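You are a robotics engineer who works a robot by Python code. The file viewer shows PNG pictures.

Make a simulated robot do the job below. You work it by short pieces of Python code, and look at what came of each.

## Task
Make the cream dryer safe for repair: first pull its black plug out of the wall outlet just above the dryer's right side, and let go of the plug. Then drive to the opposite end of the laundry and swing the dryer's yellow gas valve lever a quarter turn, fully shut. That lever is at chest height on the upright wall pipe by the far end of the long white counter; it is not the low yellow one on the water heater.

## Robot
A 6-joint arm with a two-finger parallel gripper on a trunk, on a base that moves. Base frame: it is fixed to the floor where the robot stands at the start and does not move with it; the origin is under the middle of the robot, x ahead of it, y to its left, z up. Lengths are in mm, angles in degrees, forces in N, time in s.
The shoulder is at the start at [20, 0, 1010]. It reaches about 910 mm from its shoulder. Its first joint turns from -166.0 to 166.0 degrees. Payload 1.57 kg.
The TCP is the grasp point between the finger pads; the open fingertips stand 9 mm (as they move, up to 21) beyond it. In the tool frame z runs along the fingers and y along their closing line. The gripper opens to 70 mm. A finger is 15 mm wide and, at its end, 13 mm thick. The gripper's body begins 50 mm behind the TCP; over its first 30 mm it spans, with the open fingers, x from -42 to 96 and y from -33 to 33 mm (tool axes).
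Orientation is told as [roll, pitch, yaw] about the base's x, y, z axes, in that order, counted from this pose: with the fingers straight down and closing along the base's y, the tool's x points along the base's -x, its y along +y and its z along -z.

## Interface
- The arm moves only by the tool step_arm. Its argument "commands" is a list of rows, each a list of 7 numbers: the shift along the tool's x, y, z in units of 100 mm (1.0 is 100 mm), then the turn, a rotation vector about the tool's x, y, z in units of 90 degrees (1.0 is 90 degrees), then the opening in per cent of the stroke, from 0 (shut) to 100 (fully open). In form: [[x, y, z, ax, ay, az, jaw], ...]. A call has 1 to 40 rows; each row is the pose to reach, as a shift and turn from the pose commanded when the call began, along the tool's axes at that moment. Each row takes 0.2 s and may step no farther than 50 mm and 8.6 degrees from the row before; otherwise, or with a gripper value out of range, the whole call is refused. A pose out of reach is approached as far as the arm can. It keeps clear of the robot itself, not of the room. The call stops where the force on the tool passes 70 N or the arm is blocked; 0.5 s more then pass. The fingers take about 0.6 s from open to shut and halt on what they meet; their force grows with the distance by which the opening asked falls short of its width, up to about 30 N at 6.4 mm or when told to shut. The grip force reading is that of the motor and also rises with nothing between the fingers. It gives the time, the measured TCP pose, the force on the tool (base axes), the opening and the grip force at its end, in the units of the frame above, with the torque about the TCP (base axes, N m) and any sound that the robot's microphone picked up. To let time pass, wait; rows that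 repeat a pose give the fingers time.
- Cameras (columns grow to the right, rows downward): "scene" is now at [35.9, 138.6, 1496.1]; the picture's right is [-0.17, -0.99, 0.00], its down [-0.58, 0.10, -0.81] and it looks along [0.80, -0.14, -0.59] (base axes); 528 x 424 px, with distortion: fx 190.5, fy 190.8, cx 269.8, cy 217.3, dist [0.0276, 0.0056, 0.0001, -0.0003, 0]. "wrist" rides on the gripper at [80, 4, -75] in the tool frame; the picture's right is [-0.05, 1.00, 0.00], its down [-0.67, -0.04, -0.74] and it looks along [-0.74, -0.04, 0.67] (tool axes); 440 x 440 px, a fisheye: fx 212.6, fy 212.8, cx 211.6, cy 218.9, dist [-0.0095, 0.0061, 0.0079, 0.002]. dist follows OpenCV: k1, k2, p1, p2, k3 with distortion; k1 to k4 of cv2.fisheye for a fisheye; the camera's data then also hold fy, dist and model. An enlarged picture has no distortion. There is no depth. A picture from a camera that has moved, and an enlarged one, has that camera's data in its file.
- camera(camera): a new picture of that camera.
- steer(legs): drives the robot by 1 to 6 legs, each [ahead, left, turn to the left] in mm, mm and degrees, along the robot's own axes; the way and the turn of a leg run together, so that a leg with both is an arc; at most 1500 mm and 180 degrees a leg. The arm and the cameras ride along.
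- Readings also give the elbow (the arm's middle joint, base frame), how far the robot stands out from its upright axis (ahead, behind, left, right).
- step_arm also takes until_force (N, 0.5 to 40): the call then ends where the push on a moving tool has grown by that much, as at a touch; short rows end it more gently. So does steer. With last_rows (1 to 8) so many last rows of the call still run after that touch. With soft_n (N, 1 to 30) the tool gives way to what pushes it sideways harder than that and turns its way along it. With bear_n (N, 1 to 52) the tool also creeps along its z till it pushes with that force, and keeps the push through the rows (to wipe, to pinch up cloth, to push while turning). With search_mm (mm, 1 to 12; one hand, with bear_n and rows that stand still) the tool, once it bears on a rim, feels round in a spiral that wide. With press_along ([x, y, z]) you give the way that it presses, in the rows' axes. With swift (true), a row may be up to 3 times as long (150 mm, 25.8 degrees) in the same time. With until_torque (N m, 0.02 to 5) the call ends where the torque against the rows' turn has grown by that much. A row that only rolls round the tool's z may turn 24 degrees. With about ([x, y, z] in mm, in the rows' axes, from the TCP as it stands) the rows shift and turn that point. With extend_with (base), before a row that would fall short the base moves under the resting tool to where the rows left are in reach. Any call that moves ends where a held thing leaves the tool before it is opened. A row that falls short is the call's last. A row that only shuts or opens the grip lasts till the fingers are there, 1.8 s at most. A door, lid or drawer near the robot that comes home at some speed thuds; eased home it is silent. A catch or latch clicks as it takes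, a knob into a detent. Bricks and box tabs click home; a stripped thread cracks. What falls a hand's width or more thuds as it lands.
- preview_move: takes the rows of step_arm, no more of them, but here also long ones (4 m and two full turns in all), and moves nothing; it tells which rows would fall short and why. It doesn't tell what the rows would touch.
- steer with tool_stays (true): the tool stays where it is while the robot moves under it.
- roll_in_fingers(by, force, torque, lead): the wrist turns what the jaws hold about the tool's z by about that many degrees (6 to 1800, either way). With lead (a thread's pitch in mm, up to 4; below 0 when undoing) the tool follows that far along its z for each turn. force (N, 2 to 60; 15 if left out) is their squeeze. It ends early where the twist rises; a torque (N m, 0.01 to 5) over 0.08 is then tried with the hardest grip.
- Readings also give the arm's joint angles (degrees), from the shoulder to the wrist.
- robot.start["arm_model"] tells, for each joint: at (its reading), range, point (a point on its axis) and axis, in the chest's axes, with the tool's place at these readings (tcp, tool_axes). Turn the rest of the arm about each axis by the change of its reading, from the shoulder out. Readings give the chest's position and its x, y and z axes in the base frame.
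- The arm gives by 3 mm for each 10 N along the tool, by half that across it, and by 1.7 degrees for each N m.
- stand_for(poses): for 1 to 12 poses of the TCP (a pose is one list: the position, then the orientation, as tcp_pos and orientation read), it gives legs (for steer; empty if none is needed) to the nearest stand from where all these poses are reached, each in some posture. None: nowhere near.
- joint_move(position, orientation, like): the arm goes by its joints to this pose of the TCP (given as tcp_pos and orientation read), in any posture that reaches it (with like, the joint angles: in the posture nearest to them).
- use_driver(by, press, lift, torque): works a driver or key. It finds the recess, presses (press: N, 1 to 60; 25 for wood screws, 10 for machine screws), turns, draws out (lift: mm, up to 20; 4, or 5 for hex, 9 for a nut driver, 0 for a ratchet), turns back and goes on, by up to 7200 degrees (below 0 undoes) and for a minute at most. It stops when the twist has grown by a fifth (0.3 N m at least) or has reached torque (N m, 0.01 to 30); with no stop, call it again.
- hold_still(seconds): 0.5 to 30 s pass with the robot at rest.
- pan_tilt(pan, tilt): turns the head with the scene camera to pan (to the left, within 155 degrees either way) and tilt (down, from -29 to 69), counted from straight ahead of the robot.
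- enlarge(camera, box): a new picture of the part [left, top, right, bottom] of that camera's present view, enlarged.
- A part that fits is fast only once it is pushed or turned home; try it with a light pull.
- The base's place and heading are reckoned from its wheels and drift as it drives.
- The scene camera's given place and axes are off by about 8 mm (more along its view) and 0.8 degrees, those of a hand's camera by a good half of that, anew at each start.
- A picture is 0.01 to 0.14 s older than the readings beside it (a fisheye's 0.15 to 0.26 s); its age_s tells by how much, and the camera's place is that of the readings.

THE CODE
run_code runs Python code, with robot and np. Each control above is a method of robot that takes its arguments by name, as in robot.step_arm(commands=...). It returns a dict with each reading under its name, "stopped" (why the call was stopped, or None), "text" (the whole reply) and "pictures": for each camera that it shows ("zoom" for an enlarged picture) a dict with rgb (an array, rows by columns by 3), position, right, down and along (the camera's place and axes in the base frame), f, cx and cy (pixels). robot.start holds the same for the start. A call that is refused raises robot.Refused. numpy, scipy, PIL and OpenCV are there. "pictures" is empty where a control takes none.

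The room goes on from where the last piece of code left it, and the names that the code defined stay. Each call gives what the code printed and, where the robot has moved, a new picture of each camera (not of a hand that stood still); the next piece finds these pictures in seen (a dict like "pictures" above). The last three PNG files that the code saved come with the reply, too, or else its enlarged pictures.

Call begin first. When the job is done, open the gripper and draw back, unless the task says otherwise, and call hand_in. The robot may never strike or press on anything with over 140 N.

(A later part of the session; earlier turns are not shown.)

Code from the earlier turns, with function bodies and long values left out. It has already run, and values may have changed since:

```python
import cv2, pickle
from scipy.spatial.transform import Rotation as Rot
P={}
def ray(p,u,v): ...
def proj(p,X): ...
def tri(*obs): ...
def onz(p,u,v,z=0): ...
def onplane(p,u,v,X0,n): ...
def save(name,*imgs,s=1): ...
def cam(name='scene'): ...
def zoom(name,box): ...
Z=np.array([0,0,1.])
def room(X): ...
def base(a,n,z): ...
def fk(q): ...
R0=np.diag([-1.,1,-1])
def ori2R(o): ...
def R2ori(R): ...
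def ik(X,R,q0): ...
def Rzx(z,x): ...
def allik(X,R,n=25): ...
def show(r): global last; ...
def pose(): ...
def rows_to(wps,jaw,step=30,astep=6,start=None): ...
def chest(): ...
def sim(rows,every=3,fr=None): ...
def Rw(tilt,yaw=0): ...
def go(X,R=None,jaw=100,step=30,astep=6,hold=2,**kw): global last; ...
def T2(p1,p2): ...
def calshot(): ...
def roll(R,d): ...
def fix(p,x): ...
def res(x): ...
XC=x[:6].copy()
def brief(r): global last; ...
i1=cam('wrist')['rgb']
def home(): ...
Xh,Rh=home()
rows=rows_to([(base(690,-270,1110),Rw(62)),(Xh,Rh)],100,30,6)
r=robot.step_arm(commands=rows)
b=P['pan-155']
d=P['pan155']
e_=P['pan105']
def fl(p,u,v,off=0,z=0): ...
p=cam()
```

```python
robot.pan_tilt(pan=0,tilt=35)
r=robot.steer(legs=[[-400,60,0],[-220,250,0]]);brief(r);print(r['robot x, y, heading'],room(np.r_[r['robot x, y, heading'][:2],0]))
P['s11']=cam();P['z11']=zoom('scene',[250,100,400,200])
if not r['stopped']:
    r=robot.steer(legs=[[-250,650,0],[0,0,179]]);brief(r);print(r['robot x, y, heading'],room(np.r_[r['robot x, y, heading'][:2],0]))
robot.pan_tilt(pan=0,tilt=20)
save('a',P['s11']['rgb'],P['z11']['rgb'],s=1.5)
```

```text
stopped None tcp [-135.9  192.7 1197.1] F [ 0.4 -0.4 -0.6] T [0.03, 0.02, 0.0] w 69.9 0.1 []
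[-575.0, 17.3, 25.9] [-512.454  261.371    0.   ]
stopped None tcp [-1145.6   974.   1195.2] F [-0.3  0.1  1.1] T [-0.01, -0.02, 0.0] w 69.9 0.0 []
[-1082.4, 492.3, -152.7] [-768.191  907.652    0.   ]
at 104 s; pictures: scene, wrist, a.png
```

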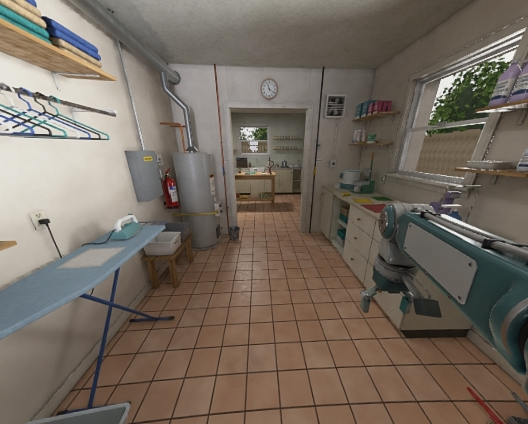

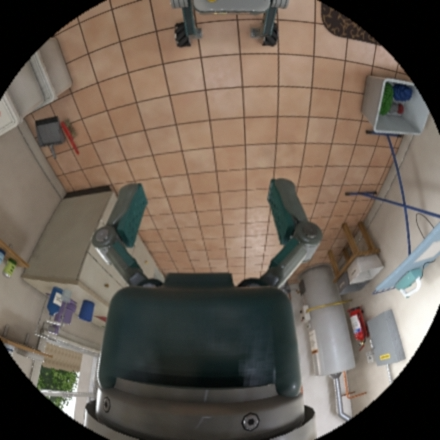

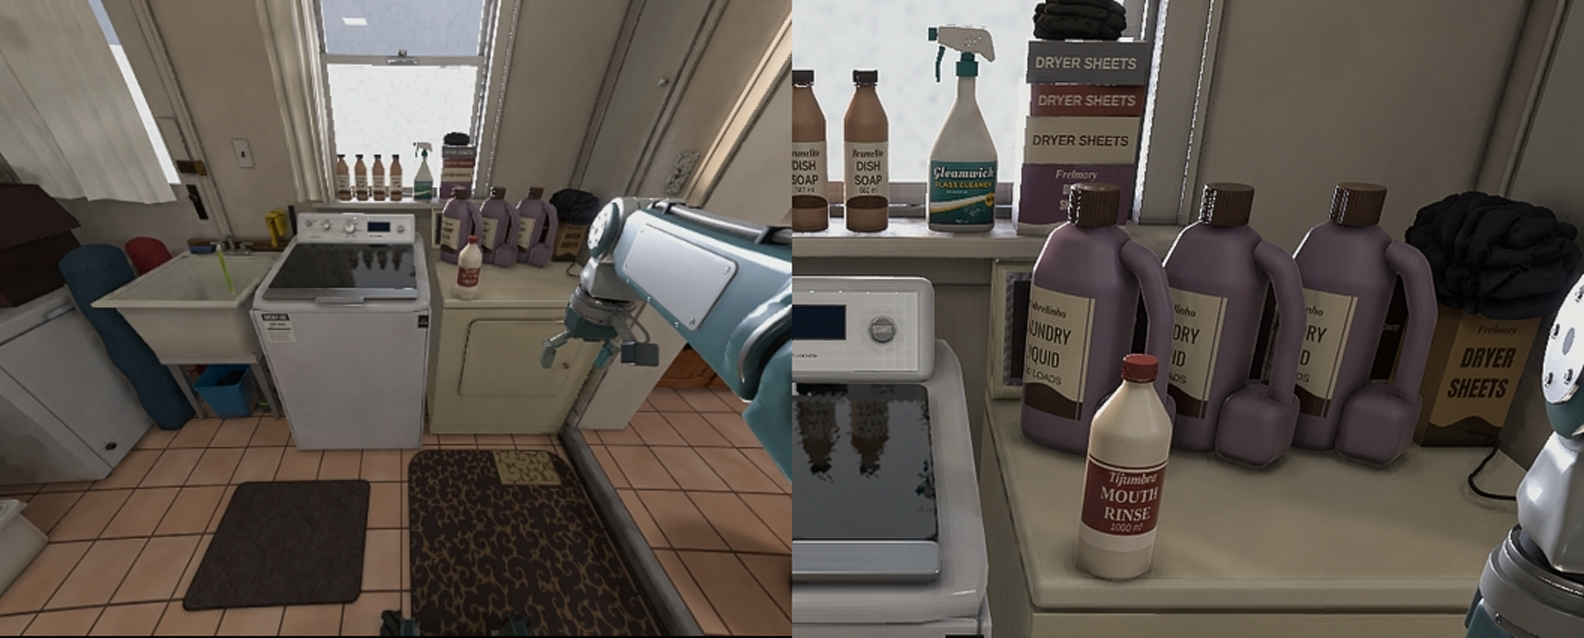

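```python
P['s12']=cam();P['z12']=zoom('scene',[275,115,360,200])
r=robot.steer(legs=[[1500,0,-1.5]]);brief(r);print(r['robot x, y, heading'],room(np.r_[r['robot x, y, heading'][:2],0]))
P['s13']=cam()
P['z13']=zoom('scene',[310,120,420,230]);P['z13b']=zoom('scene',[130,130,270,270])
save('a',P['z12']['rgb'],P['z13']['rgb'],P['z13b']['rgb'],s=1.2)
```

```text
stopped None tcp [-2653.3   942.3  1195.1] F [ 0.1 -0.3 -0.6] T [0.0, -0.03, -0.04] w 69.9 0.0 []
[-2434.2, -190.2, -154.3] [-2282.001   868.318     0.   ]
at 111 s; pictures: scene, wrist, a.png
```

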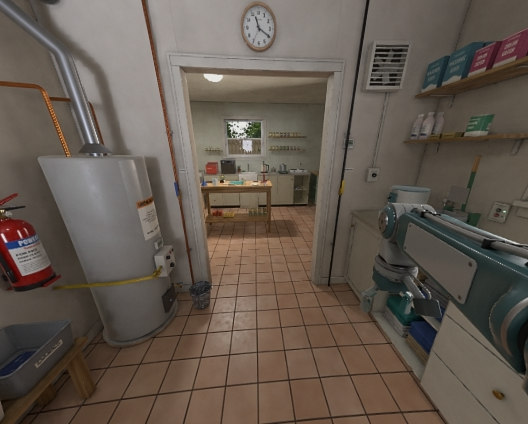

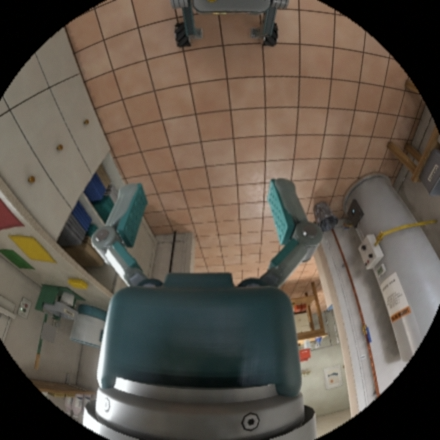

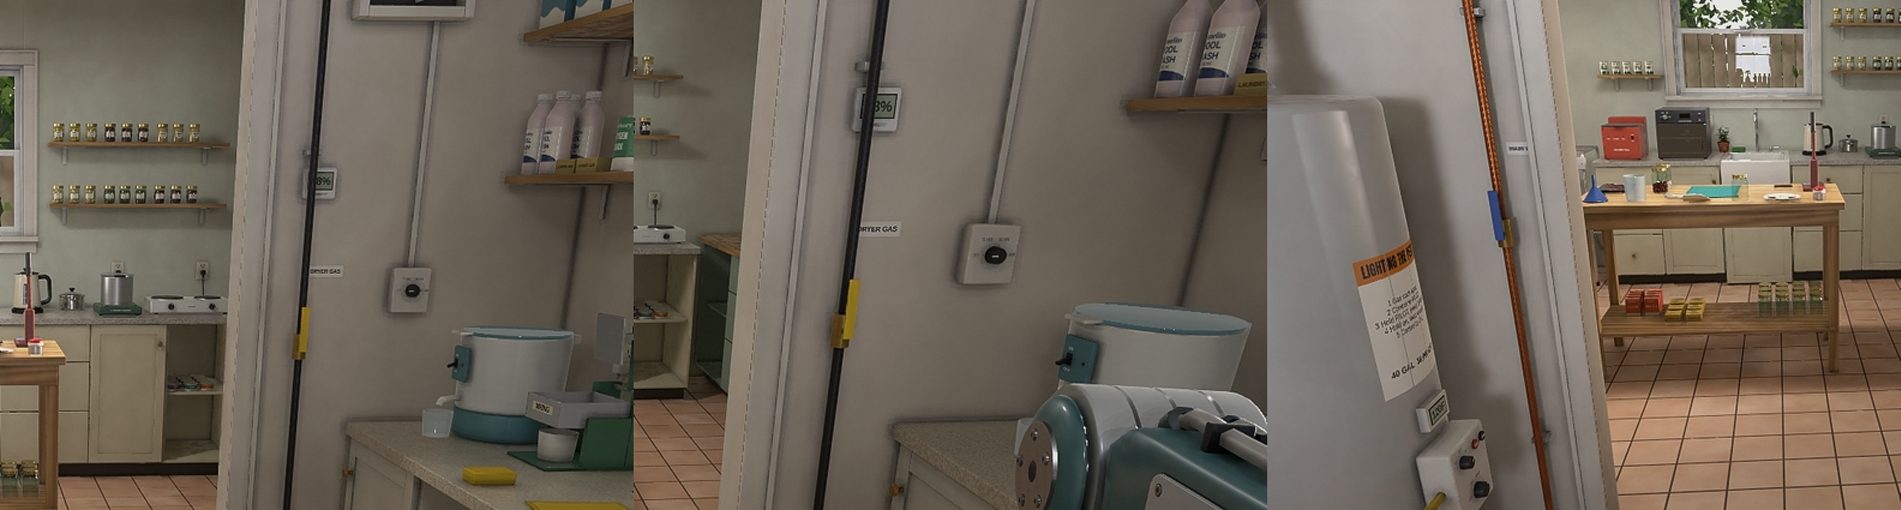

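```python
X,e=tri((P['z12'],300/1.2,345/1.2),(P['z13'],841/1.2-528,333/1.2));print(room(X),e)
s=P['s13']
for nm,uv in [('pipe foot',(329,285)),('jambR',(313,283)),('jambL',(212,287)),('counter far',(349,281)),('counter near',(420,382)),('counter near2',(445,420)),('bin',(202,309)),('heater',(170,325)),('tile',(262,420)),('tile',(258,300))]:
    print(nm,room(onz(s,*uv)).round(0))
robot.pan_tilt(pan=-25,tilt=25);P['s14']=cam();save('a',P['s14']['rgb'],s=2.5)
```

```text
[-4198.644  1399.85   1108.162] [3.544 3.544]
pipe foot [-4176.  1395.     0.]
jambR [-4208.  1214.     0.]
jambL [-4127.    29.     0.]
counter far [-4253.  1657.     0.]
counter near [-3224.  1735.     0.]
counter near2 [-3043.  1737.     0.]
bin [-3810.    24.     0.]
heater [-3632.  -202.     0.]
tile [-3006.   665.     0.]
tile [-3931.   575.    -0.]
at 112 s; pictures: scene, wrist, a.png
```

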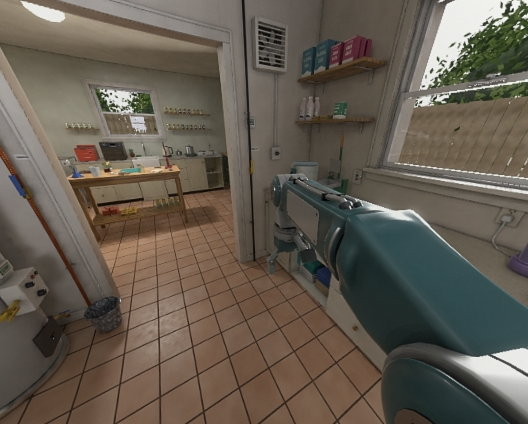

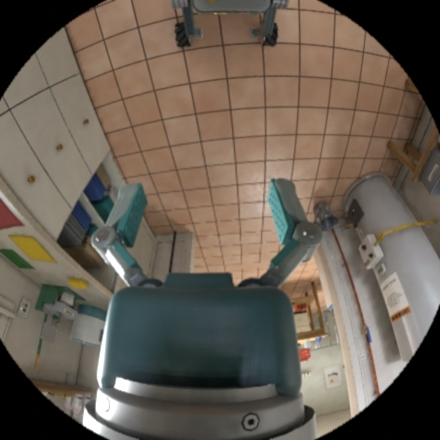

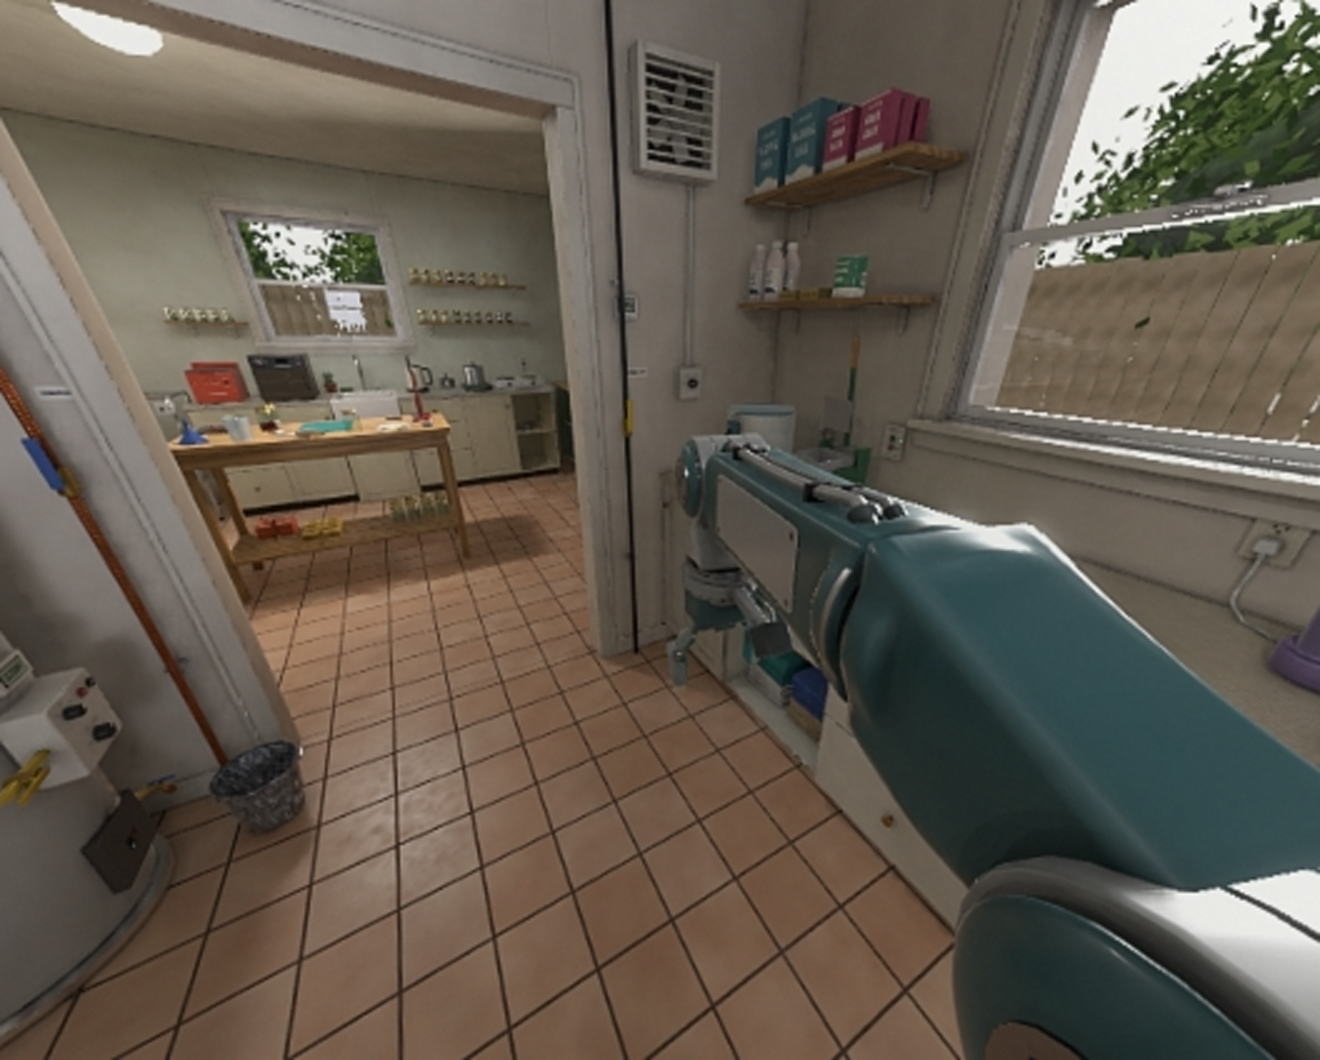

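```python
h=np.radians(-150.4);Fw=np.array([np.cos(h),np.sin(h),0]);Lf=np.array([-np.sin(h),np.cos(h),0])
V0=base(-4190,1398,0)
def vf(X): return np.array([X@Fw,X@Lf,X[2]])
def vb(f,l,z): return f*Fw+l*Lf+z*Z
def leg_to(X,hd):
    x,y,h0=last['robot x, y, heading'];c,s_=np.cos(np.radians(h0)),np.sin(np.radians(h0));d=X[:2]-[x,y]
    return [float(c*d[0]+s_*d[1]),float(-s_*d[0]+c*d[1]),float((hd-h0+180)%360-180)]
r=robot.steer(legs=[[0,0,3.9]]);brief(r);print(r['robot x, y, heading'])
lg=leg_to(V0-780*Fw+230*Lf,-150.4);print(lg)
r=robot.steer(legs=[[lg[0],lg[1],0]]);brief(r);print(r['robot x, y, heading'])
robot.pan_tilt(pan=-15,tilt=30);P['s15']=cam()
```

```text
stopped None tcp [-2657.    915.8  1195.1] F [ 0.3 -0.1  0.1] T [0.03, 0.03, 0.02] w 69.9 0.1 []
[-2432.2, -180.4, -150.0]
[1086.4383265365882, -441.31262267954855, -0.4000000000000057]
stopped None tcp [-3785.9  1276.8  1194.4] F [0.5 0.2 0. ] T [-0.02, 0.01, 0.0] w 69.9 0.1 []
[-3605.8, -344.8, -150.5]
at 120 s; pictures: scene, wrist
```

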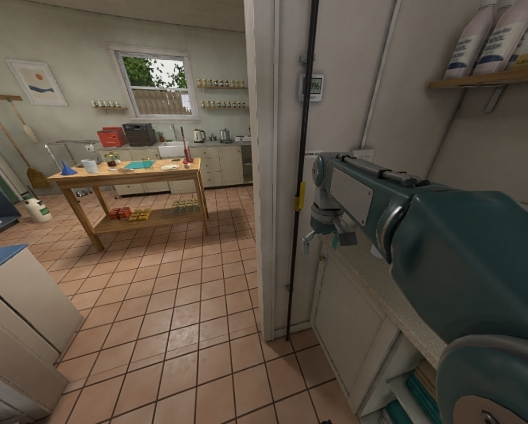

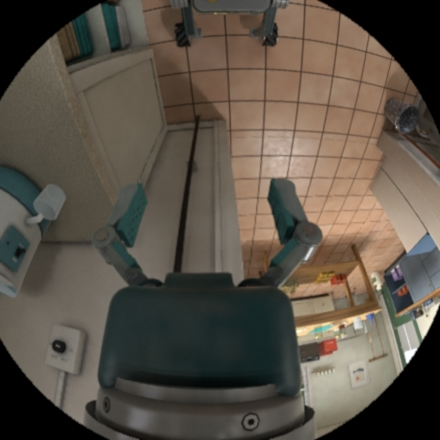

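```python
O=np.r_[last['robot x, y, heading'][:2],0]
def vf(X): return np.array([(X-O)@Fw,(X-O)@Lf,X[2]])
def vb(f,l,z): return O+f*Fw+l*Lf+z*Z
def vv(X): return np.array([X@Fw,X@Lf,X[2]])
s=P['s15'];w=fix(cam('wrist'),XC);P['w15']=w
print('pipe foot',vf(onz(s,287,340)),vf(onz(w,199,116)))
print('wall',vf(onz(s,266,341)),vf(onz(s,311,328)),vf(onz(w,167,124)),vf(onz(w,226,119)))
print('counter',vf(onz(s,357,420)),vf(onz(w,150,48)))
print('tiles',vf(onz(w,228,10)),vf(onz(w,228,115)),vf(onz(w,250,60)),vf(onz(w,262,190)))
P['z15']=zoom('scene',[262,160,340,230])
save('a',P['z15']['rgb'],s=2)
```

```text
pipe foot [ 761.438 -199.976    0.   ] [ 782.768 -169.202    0.   ]
wall [795.066 -47.909   0.   ] [ 795.919 -410.807    0.   ] [ 816.182 -378.635    0.   ] [814.456  -2.481   0.   ]
counter [ 287.406 -434.731    0.   ] [ 312.865 -399.745    0.   ]
tiles [140.982  33.465   0.   ] [787.113  10.76    0.   ] [434.87 144.51   0.  ] [1429.932  277.838    0.   ]
at 120 s; pictures: a.png
```

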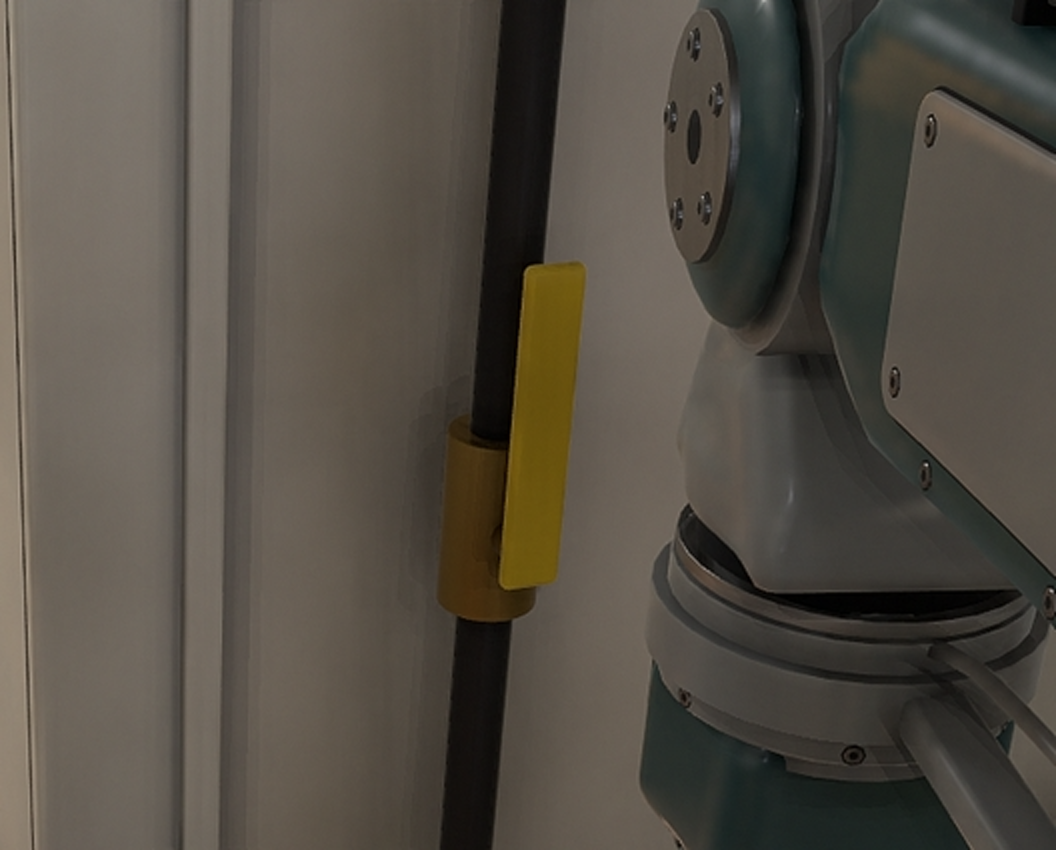

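```python
for uv in [(555,265),(527,588)]: print(vf(onplane(P['z15'],uv[0]/2,uv[1]/2,vb(735,0,0),Fw)))
Rv=Rzx(Fw,-Z)
rows=rows_to([(vb(570,-190,1180),Rv)],100,30,6);sim(rows,fr=vf);print(robot.preview_move(commands=rows)['text'])
```

```text
[ 735.    -202.749 1233.272]
[ 735.    -203.447 1109.56 ]
0 [ 13.  -7.   0. 101.   1.  81. -13.] 0.0 elb [  18.    1. 1371.] wr [ 368.  -83. 1384.] tcp [ 386.  -83. 1194.]
3 [ 18.  -8.   0. 105.   7.  62. -20.] 0.0 elb [   7.    5. 1370.] wr [ 350. -104. 1368.] tcp [ 423. -104. 1191.]
6 [ 22.  -9.   0. 110.  20.  43. -32.] 0.0 elb [   6.    7. 1370.] wr [ 339. -126. 1336.] tcp [ 460. -126. 1188.]
9 [ 25.  -6.   0. 115.  51.  27. -62.] 0.0 elb [  20.    2. 1371.] wr [ 338. -147. 1292.] tcp [ 496. -147. 1185.]
12 [  27.   -1.    0.  118.  107.   27. -117.] 0.0 elb [  52.  -15. 1369.] wr [ 350. -168. 1238.] tcp [ 533. -169. 1183.]
15 [  28.    9.    0.  117.  138.   44. -147.] 0.0 elb [ 103.  -43. 1359.] wr [ 379. -190. 1180.] tcp [ 570. -190. 1180.]
every row is in reach
at 120 s; pictures: scene, wrist
```

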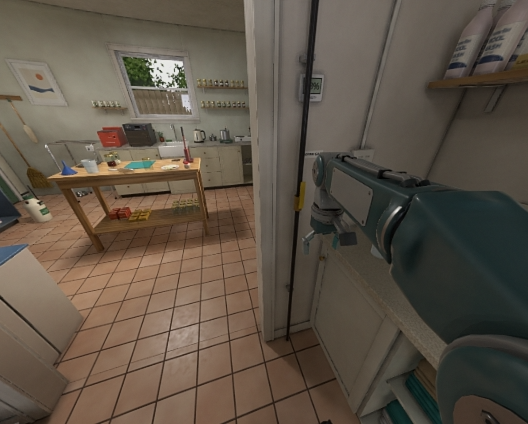

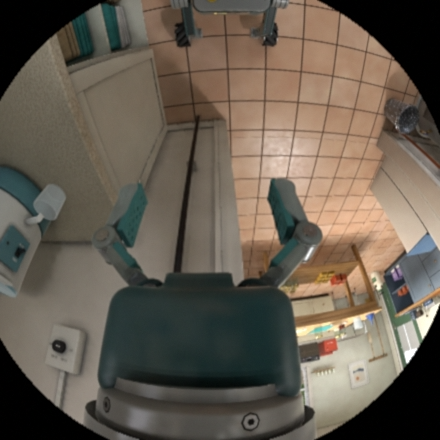

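```python
FR=vf
def brief(r):
    global last; last=r
    print('stopped',r['stopped'],'tcp',vf(np.array(r['tcp_pos'])).round(1),'F',vv(np.array(r['contact_force'])).round(1),'T',vv(np.array(r['ft_torque'])).round(2),'w',r['gripper_width'],r['gripper_force'],'q',r['joint angles'],[l for l in r['text'].split('\n') if 'heard' in l])
def go(X,R=None,jaw=100,step=30,astep=6,hold=2,**kw):
    R=pose()[1] if R is None else R
    rows=rows_to([(np.array(X,float),R)],jaw,step,astep);rows+=[rows[-1]]*hold
    r=robot.step_arm(commands=rows,**kw);brief(r);return r
Rv=Rzx(Fw,Z)
c,C=chest();qt,e=ik(C.T@(vb(560,-190,1190)-c),C.T@Rv,[28,9,0,117,138,44,33]);print(qt,e)
q0=np.array(last['joint angles'])
wps=[]
for t in np.linspace(0,1,31)[1:]:
    p_,R_,_=fk(q0+(qt-q0)*t);wps.append((c+C@p_,C@R_))
rows=rows_to(wps,100,45,8.3);print(len(rows));sim(rows,4,fr=vf);t=robot.preview_move(commands=rows)['text'];print(t)
if t.startswith('every'):
    r=robot.step_arm(commands=rows+[rows[-1]]*2);brief(r)
```

```text
[ 28.627   6.546   0.    118.059 135.966  43.797  34.921] 2.5831950709090924e-13
30
0 [ 13.  -6.   0. 101.   5.  85. -10.] 0.0 elb [  25.   -0. 1371.] wr [ 376.  -81. 1376.] tcp [ 380.  -66. 1186.]
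4 [ 15.  -4.   0. 103.  23.  79.  -4.] 0.0 elb [  35.   -3. 1370.] wr [ 382.  -97. 1351.] tcp [ 409.  -29. 1174.]
8 [ 17.  -2.   0. 105.  41.  73.   2.] 0.0 elb [  45.   -7. 1370.] wr [ 386. -113. 1325.] tcp [ 442.   -5. 1177.]
12 [ 19.  -1.   0. 108.  59.  68.   8.] 0.0 elb [  55.  -11. 1369.] wr [ 388. -129. 1299.] tcp [ 478.    0. 1190.]
16 [ 22.   1.   0. 110.  77.  62.  15.] 0.0 elb [  64.  -16. 1368.] wr [ 387. -144. 1273.] tcp [ 512.  -17. 1205.]
20 [ 24.   3.   0. 113.  95.  56.  21.] 0.0 elb [  73.  -22. 1366.] wr [ 384. -159. 1247.] tcp [ 541.  -55. 1214.]
24 [ 26.   4.   0. 115. 113.  51.  27.] 0.0 elb [  82.  -29. 1365.] wr [ 378. -174. 1221.] tcp [ 558. -110. 1213.]
28 [ 28.   6.   0. 117. 131.  45.  33.] 0.0 elb [  90.  -36. 1362.] wr [ 371. -187. 1196.] tcp [ 562. -174. 1197.]
29 [ 29.   7.   0. 118. 136.  44.  35.] 0.0 elb [  92.  -38. 1362.] wr [ 369. -190. 1190.] tcp [ 560. -190. 1190.]
every row is in reach
stopped None tcp [ 561. -191. 1192.] F [ 0.3  0.2 -0.4] T [0.01 0.   0.  ] w 69.9 0.0 q [28.7, 6.5, 0.0, 118.0, 135.5, 44.0, 35.2] []
at 127 s; pictures: scene, wrist
```

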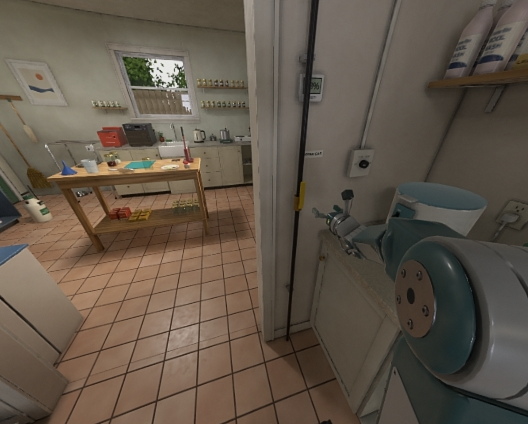

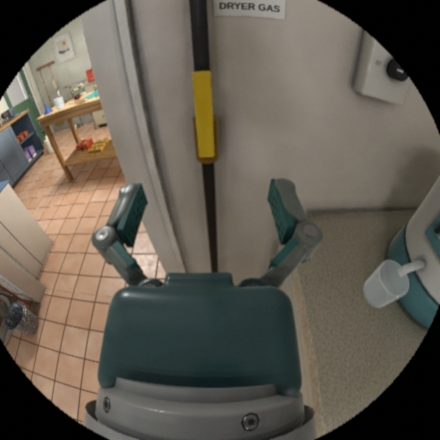

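```python
VZ=[]
def vshot(X=None,hw=70):
    robot.hold_still(seconds=0.5)
    w_=fix(cam('wrist'),XC);u,v=proj(w_,vb(735,-190,1160) if X is None else X)
    u=np.clip(u,hw,440-hw);v=np.clip(v,hw,440-hw)
    z_=fix(zoom('wrist',[u-hw,v-hw,u+hw,v+hw]),XC);VZ.append(z_);return z_['rgb']
def Rvy(yaw,pitch=0):
    y=np.radians(yaw);t=np.radians(pitch)
    return Rzx((Fw*np.cos(y)+Lf*np.sin(y))*np.cos(t)+Z*np.sin(t),Z)
i0=vshot()
go(vb(640,-290,1150),Rvy(25,5));i1=vshot()
go(vb(620,-190,1150),Rvy(0,5),hold=0)
rows=rows_to([(vb(660,-90,1150),Rvy(-40,5))],100);sim(rows,fr=vf)
go(vb(660,-90,1150),Rvy(-40,5));i2=vshot()
save('a',i0,i1,s=2);save('b',i2,s=2)
```

```text
stopped None tcp [ 639.1 -291.3 1150.2] F [ 0.3  0.5 -0.4] T [ 0.04  0.02 -0.03] w 69.9 0.1 q [39.6, 36.4, 0.0, 83.1, 108.1, 70.7, 56.4] []
stopped None tcp [ 621.2 -189.  1149.8] F [-0.1  0.3  0.1] T [ 0.02 -0.05  0.04] w 69.9 0.1 q [24.7, 18.9, 0.0, 112.0, 147.4, 51.4, 24.2] []
0 [ 20.  18.   0. 113. 160.  48.  15.] 0.0 elb [ 161.  -53. 1339.] wr [ 437. -157. 1133.] tcp [ 627. -175. 1150.]
3 [ 16.  17.   0. 112. 164.  41.  12.] 61.6 elb [ 158.  -42. 1342.] wr [ 450. -129. 1150.] tcp [ 643. -132. 1150.]
6 [ 14.  16.   0. 108. 164.  31.  13.] 130.5 elb [ 157.  -35. 1343.] wr [ 465. -109. 1173.] tcp [ 660.  -90. 1150.]
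stopped None tcp [ 628.9 -172.2 1150. ] F [ 0.5 -0.2  0. ] T [0. 0. 0.] w 69.9 0.0 q [19.4, 17.8, 0.0, 113.5, 163.4, 47.6, 12.0] []
at 134 s; pictures: scene, wrist, a.png, b.png
```

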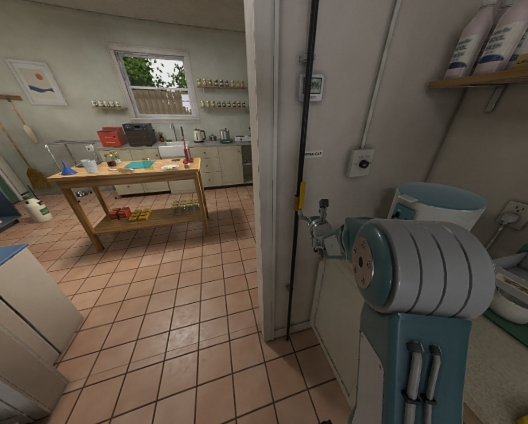

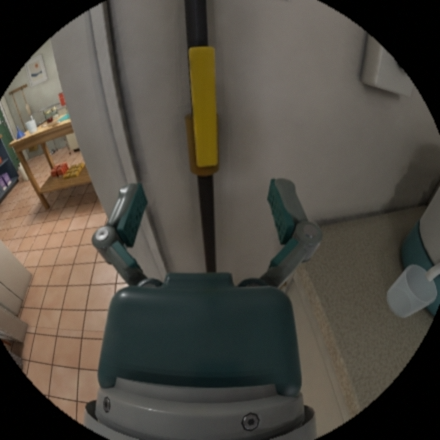

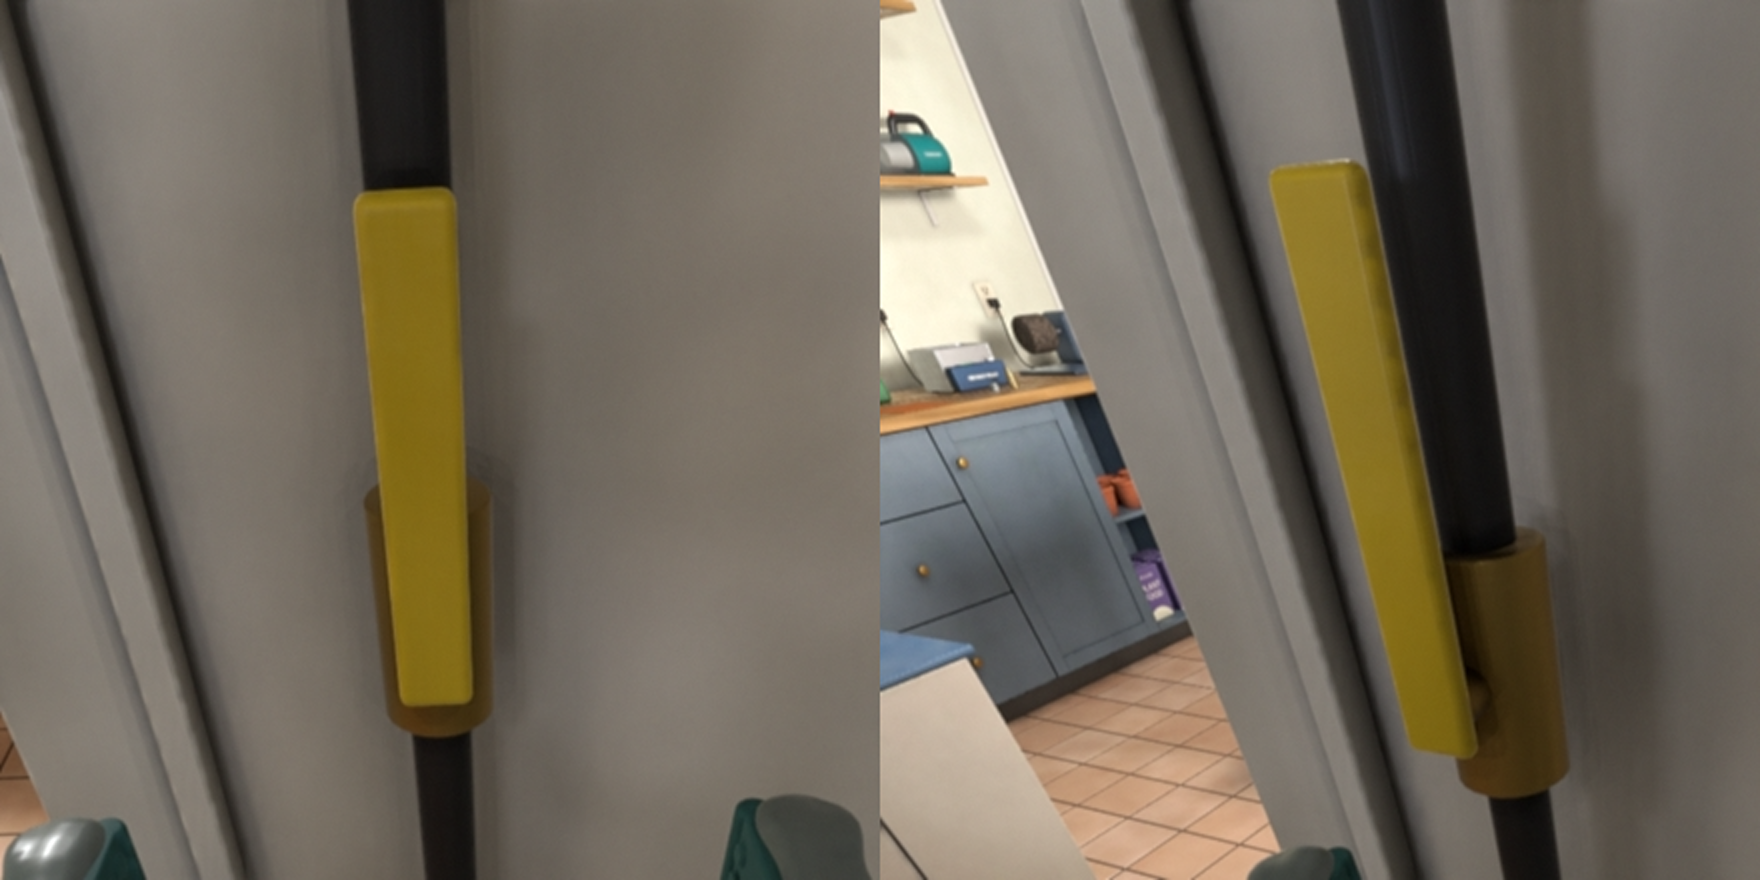

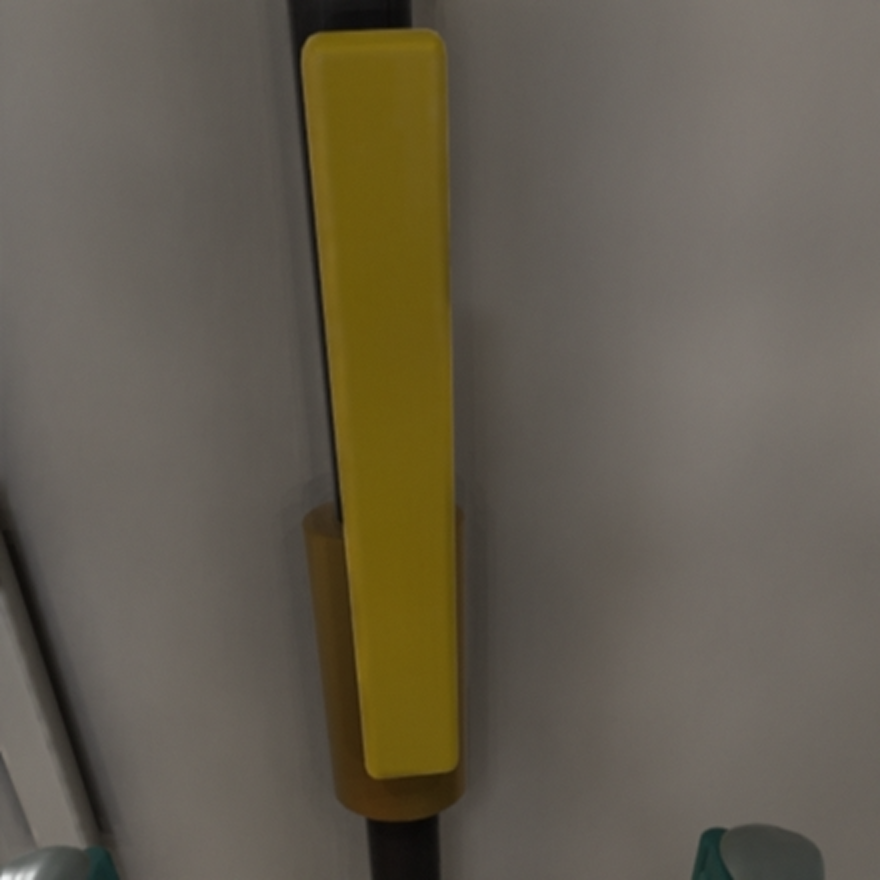

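```python
v0,v1,v2=VZ
def T3(p0,p1,p2):
    o=[(v0,p0[0]/2,p0[1]/2),(v1,(p1[0]-880)/2,p1[1]/2),(v2,p2[0]/2,p2[1]/2)]
    X,e=tri(*o);return vf(X).round(1),e.round(1)
print('TL',T3((359,206),(1273,180),(308,52)))
print('TR',T3((451,202),(1350,172),(438,47)))
print('BL',T3((404,703),(1415,745),(371,775)))
print('BR',T3((468,700),(1462,755),(453,768)))
# upright cylinders: axis from the mid rays
def axis(*o):
    A_=[];b_=[]
    for p,u1,u2,v in o:
        c,d1=ray(p,u1/2,v/2);_,d2=ray(p,u2/2,v/2)
        c=vf(c);d1=vv(d1)[:2];d2=vv(d2)[:2];d=d1/np.linalg.norm(d1)+d2/np.linalg.norm(d2);d/=np.linalg.norm(d)
        n=np.array([-d[1],d[0]]);A_.append(n);b_.append(n@c[:2])
    x=np.linalg.lstsq(np.array(A_),np.array(b_),rcond=None)[0]
    rad=[]
    for p,u1,u2,v in o:
        c,d1=ray(p,u1/2,v/2);c=vf(c);d=vv(d1)[:2];d/=np.linalg.norm(d);rad.append(abs((x-c[:2])@[-d[1],d[0]]))
    return x,rad
print('pipe',axis((v0,356,448,100),(v1,1341-880,1447-880,10),(v2,289,411,10)))
print('pipe low',axis((v0,418,473,800),(v1,1495-880,1556-880,840),(v2,369,439,850)))
for nm,p,uv in [('body top',v1,(1475-880,560)),('body bot',v1,(1510-880,797)),('body bot',v0,(440,737)),('body bot',v2,(402,821)),('stem top',v1,(1478-880,677)),('stem bot',v1,(1481-880,725))]:
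    print(nm,[vf(onplane(p,uv[0]/2,uv[1]/2,vb(f,0,0),Fw)).round(1) for f in (745,750,755)])
```

```text
TL (array([ 738.8, -174.5, 1228. ]), array([0.8, 0.2, 0.7]))
TR (array([ 738. , -193.9, 1227.8]), array([0.9, 0.3, 0.8]))
BL (array([ 738.4, -172.6, 1108.6]), array([0.8, 0.9, 0.8]))
BR (array([ 734.9, -192. , 1110.4]), array([1. , 0.8, 1.1]))
pipe (array([ 775.791, -183.765]), [np.float64(9.84856045872799), np.float64(10.52950446024421), np.float64(11.0442124283975)])
pipe low (array([ 773.265, -181.249]), [np.float64(9.76490172023484), np.float64(10.876974950800188), np.float64(10.95371204156742)])
body top [array([ 745. , -201.1, 1159.7]), array([ 750. , -197.6, 1158. ]), array([ 755. , -194. , 1156.4])]
body bot [array([ 745. , -198.3, 1093.4]), array([ 750. , -194.7, 1090. ]), array([ 755. , -191. , 1086.5])]
body bot [array([ 745. , -183.2, 1090.9]), array([ 750. , -182.9, 1087.5]), array([ 755. , -182.7, 1084.1])]
body bot [array([ 745. , -178.9, 1090.3]), array([ 750. , -179.3, 1087.1]), array([ 755. , -179.6, 1083.9])]
stem top [array([ 745. , -195.2, 1129.8]), array([ 750. , -191.5, 1127.3]), array([ 755. , -187.7, 1124.9])]
stem bot [array([ 745. , -193. , 1115.7]), array([ 750. , -189.2, 1112.8]), array([ 755. , -185.4, 1109.9])]
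at 134 s; pictures: none, as the robot has not moved
```

```python
robot.pan_tilt(pan=0,tilt=60);s=cam();P['s16']=s
# tile directions from a top view of the floor
def topview(p,f0,f1,l0,l1,res=2.5):
    ff,ll=np.meshgrid(np.arange(f1,f0,-res),np.arange(l1,l0,-res),indexing='ij')
    X=O+ff[...,None]*Fw+ll[...,None]*Lf-p['position']
    c=np.stack([X@p['right'],X@p['down'],X@p['along']],-1)
    x,y=c[...,0]/c[...,2],c[...,1]/c[...,2];k=p['dist'];r2=x*x+y*y;sc=1+k[0]*r2+k[1]*r2*r2
    return cv2.remap(p['rgb'],(p['cx']+p['f']*x*sc).astype('f4'),(p['cy']+p['fy']*y*sc).astype('f4'),cv2.INTER_CUBIC)
tv=topview(s,-200,1100,100,1100)
g=tv.astype(float).mean(2);g=g-cv2.GaussianBlur(g,(0,0),6)
best=[]
for a in np.arange(-4,4.01,.2):
    M=cv2.getRotationMatrix2D((g.shape[1]/2,g.shape[0]/2),a,1);gr=cv2.warpAffine(g,M,g.shape[::-1])[30:-30,30:-30]
    best.append((a,gr.mean(0).var(),gr.mean(1).var()))
best=np.array(best);print(best[best[:,1].argmax(),0],best[best[:,2].argmax(),0])
save('a',tv)
PV=vb(736,-182.6,1118);rad=90
def arc(deg,r_=rad):
    R=roll(Rv,deg);return PV+R[:,0]*r_,R
for sg in (1,-1):
    rows=rows_to([(vb(690,-184,1208),Rv)]+[arc(sg*d) for d in range(0,96,8)],100,45,8.3);sim(rows,4,fr=vf);print(robot.preview_move(commands=rows)['text'])
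robot.pan_tilt(pan=-18,tilt=25)
```

```text
-0.9999999999999973 -1.1999999999999975
0 [ 20.  19.   0. 104. 153.  39.  22.] 0.0 elb [ 169.  -55. 1335.] wr [ 469. -166. 1171.] tcp [ 659. -178. 1179.]
4 [ 20.  29.   0.  83. 135.  29.  49.] 0.0 elb [ 220.  -75. 1304.] wr [ 545. -195. 1207.] tcp [ 736. -195. 1207.]
8 [ 24.  33.   0.  80. 130.  33.  85.] 0.0 elb [ 231.  -97. 1289.] wr [ 545. -240. 1187.] tcp [ 736. -240. 1187.]
12 [ 27.  37.   0.  80. 131.  37. 114.] 0.0 elb [ 245. -115. 1272.] wr [ 545. -268. 1146.] tcp [ 736. -268. 1146.]
14 [ 27.  39.   0.  81. 133.  39. 127.] 0.0 elb [ 252. -120. 1264.] wr [ 545. -273. 1121.] tcp [ 736. -273. 1121.]
every row is in reach
0 [ 20.  19.   0. 104. 153.  39.  22.] 0.0 elb [ 169.  -55. 1335.] wr [ 469. -166. 1171.] tcp [ 659. -178. 1179.]
4 [ 18.  28.   0.  85. 140.  28.  29.] 0.0 elb [ 216.  -64. 1308.] wr [ 545. -170. 1207.] tcp [ 736. -170. 1207.]
8 [ 13.  27.   0.  89. 152.  29. -15.] 0.0 elb [ 216.  -47. 1311.] wr [ 545. -125. 1187.] tcp [ 736. -125. 1187.]
12 [ 10.  29.   0.  94. 161.  34. -56.] 0.0 elb [ 227.  -39. 1305.] wr [ 545.  -97. 1146.] tcp [ 736.  -97. 1146.]
14 [ 10.  30.   0.  95. 163.  37. -75.] 0.0 elb [ 237.  -39. 1299.] wr [ 545.  -93. 1121.] tcp [ 736.  -93. 1121.]
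every row is in reach
at 136 s; pictures: scene, wrist, a.png
```

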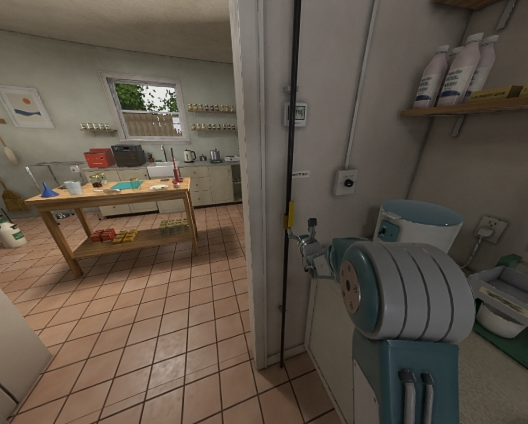

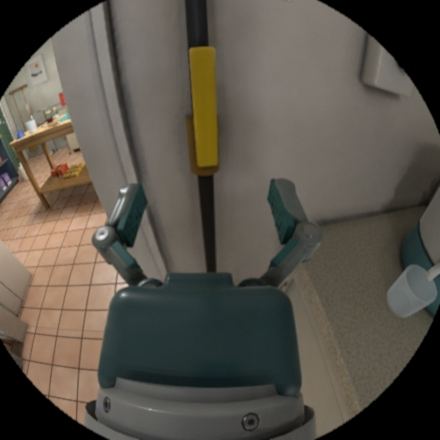

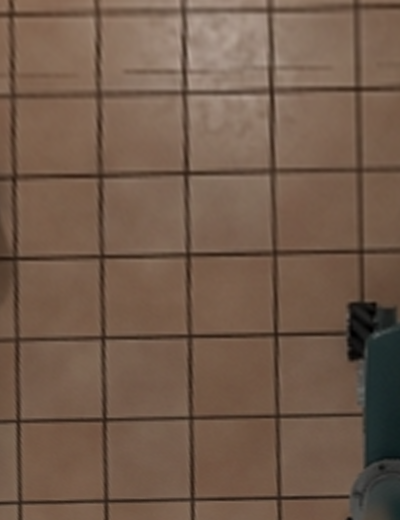

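```python
Rv=Rvy(1.2)
go(vb(690,-185,1208),Rv,jaw=60,step=20,hold=3)
i0=vshot(vb(738,-184,1205),60)
p=VZ[-1]
for X in [vb(738.5,-173.2,1228),vb(738.5,-195.2,1228)]: print(proj(p,X)*2)
save('a',i0,s=2)
```

```text
stopped None tcp [ 690.7 -183.1 1207.3] F [0.9 0.  0.2] T [ 0.02  0.01 -0.02] w 42.1 0.1 q [21.2, 22.0, 0.0, 94.1, 137.5, 34.2, 37.7] []
[320.147 291.704]
[542.607 278.664]
at 139 s; pictures: scene, wrist, a.png
```

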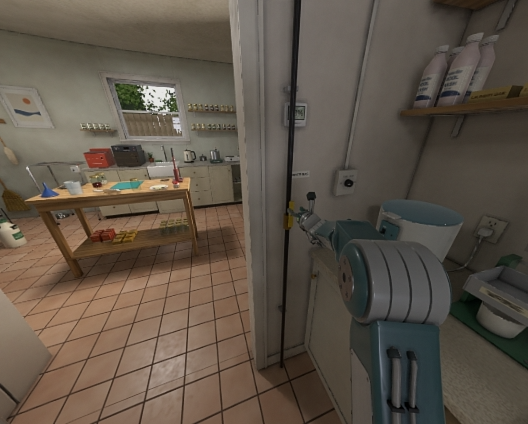

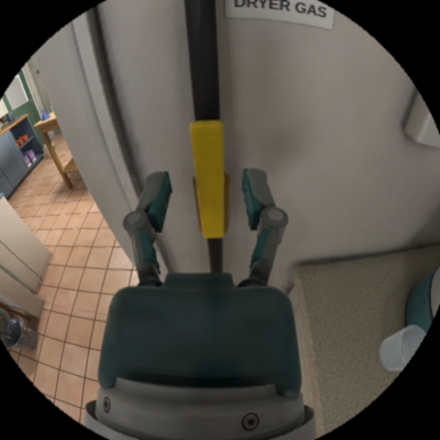

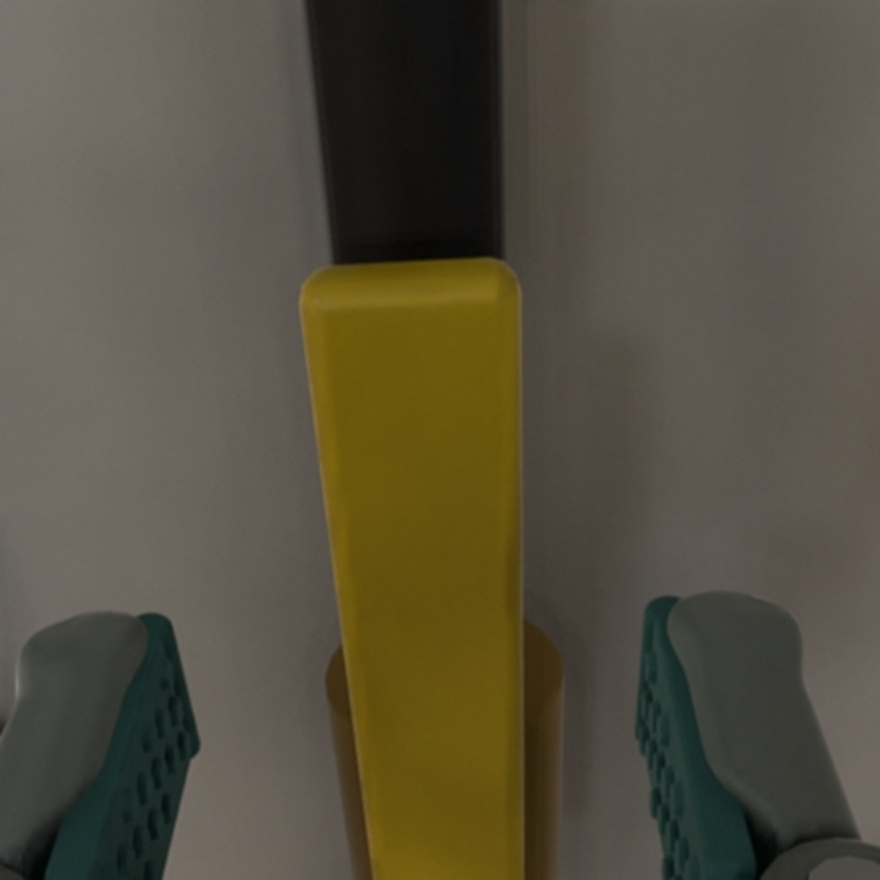

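```python
go(vb(735,-182.8,1208),Rv,jaw=60,step=6,until_force=5)
i0=cam('wrist')['rgb']
if not last['stopped']:
    r=robot.step_arm(commands=[[0,0,0,0,0,0,j] for j in (48,36,30,0,0,0)]);brief(r)
i1=zoom('wrist',[130,110,290,270])['rgb'];i2=zoom('scene',[255,170,343,245])['rgb']
save('a',i0,i1,i2,s=1.4)
```

```text
stopped None tcp [ 733.4 -183.6 1208.8] F [-0.2  0.5 -0.2] T [ 0.02 -0.01  0.02] w 42.1 0.0 q [19.7, 28.3, 0.0, 84.0, 134.4, 30.3, 41.4] []
stopped None tcp [ 733.2 -183.5 1208.8] F [-0.5  0.6 -0.5] T [ 0.03 -0.01 -0.09] w 21.4 29.0 q [19.7, 28.3, 0.0, 83.9, 133.9, 30.1, 42.0] []
at 144 s; pictures: scene, wrist, a.png
```

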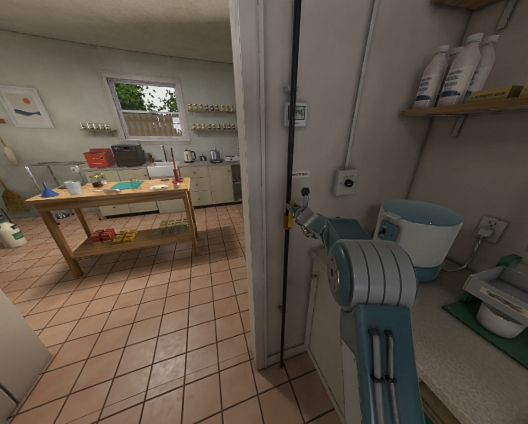

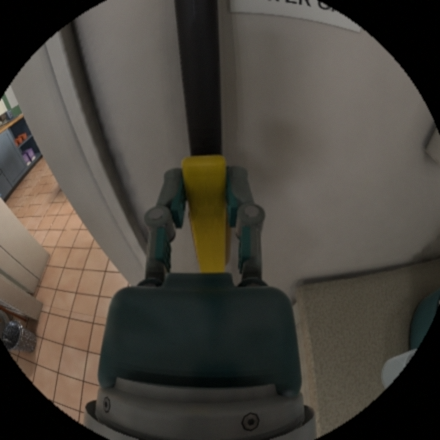

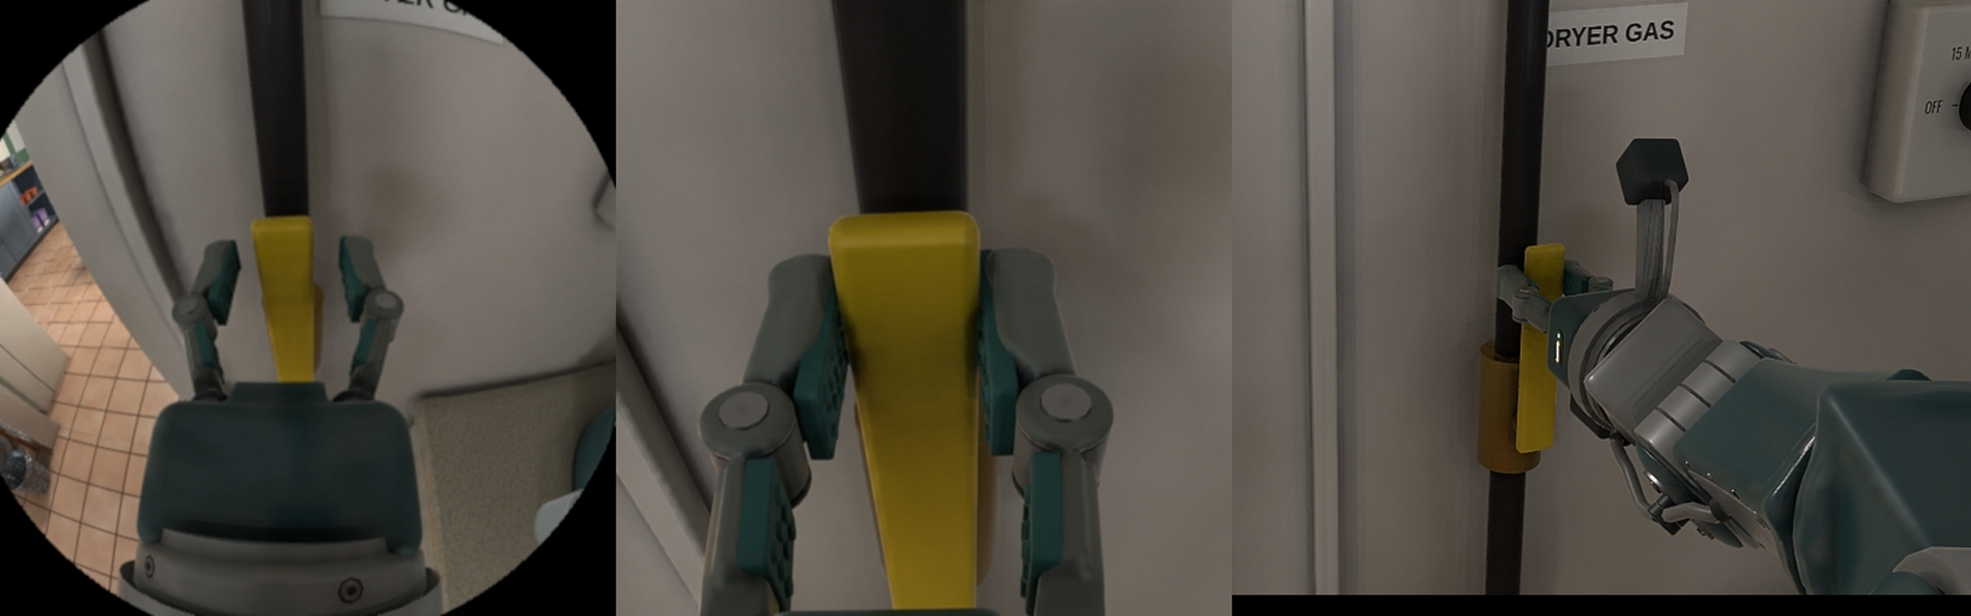

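```python
Pg,Rgv=pose()
def swing(deg,st=2,uf=18,**kw):
    n=int(np.ceil(abs(deg)/st))
    rows=[[0,0,0,0,0,deg*(i+1)/n/90,0] for i in range(n)];rows+=[rows[-1]]*2
    r=robot.step_arm(commands=rows,about=[-90.5,0,0],until_force=uf,**kw);brief(r)
    p_,R_=pose();print('   roll',np.degrees(Rot.from_matrix(Rgv.T@R_).as_rotvec()).round(1),'F tool',(R_.T@np.array(r.get('mean force',r['contact_force']))).round(1))
    return r
swing(8,1.5,15)
save('a',zoom('scene',[255,170,343,245])['rgb'],s=1.5)
```

```text
stopped None tcp [ 733.2 -194.4 1207.8] F [1.5 2.1 0.7] T [-0.26  0.15  0.07] w 21.4 29.1 q [20.8, 29.0, 0.0, 82.9, 132.0, 30.8, 51.1] []
   roll [0.1 0.  7.4] F tool [-0.1 -2.7  0.9]
at 146 s; pictures: scene, wrist, a.png
```

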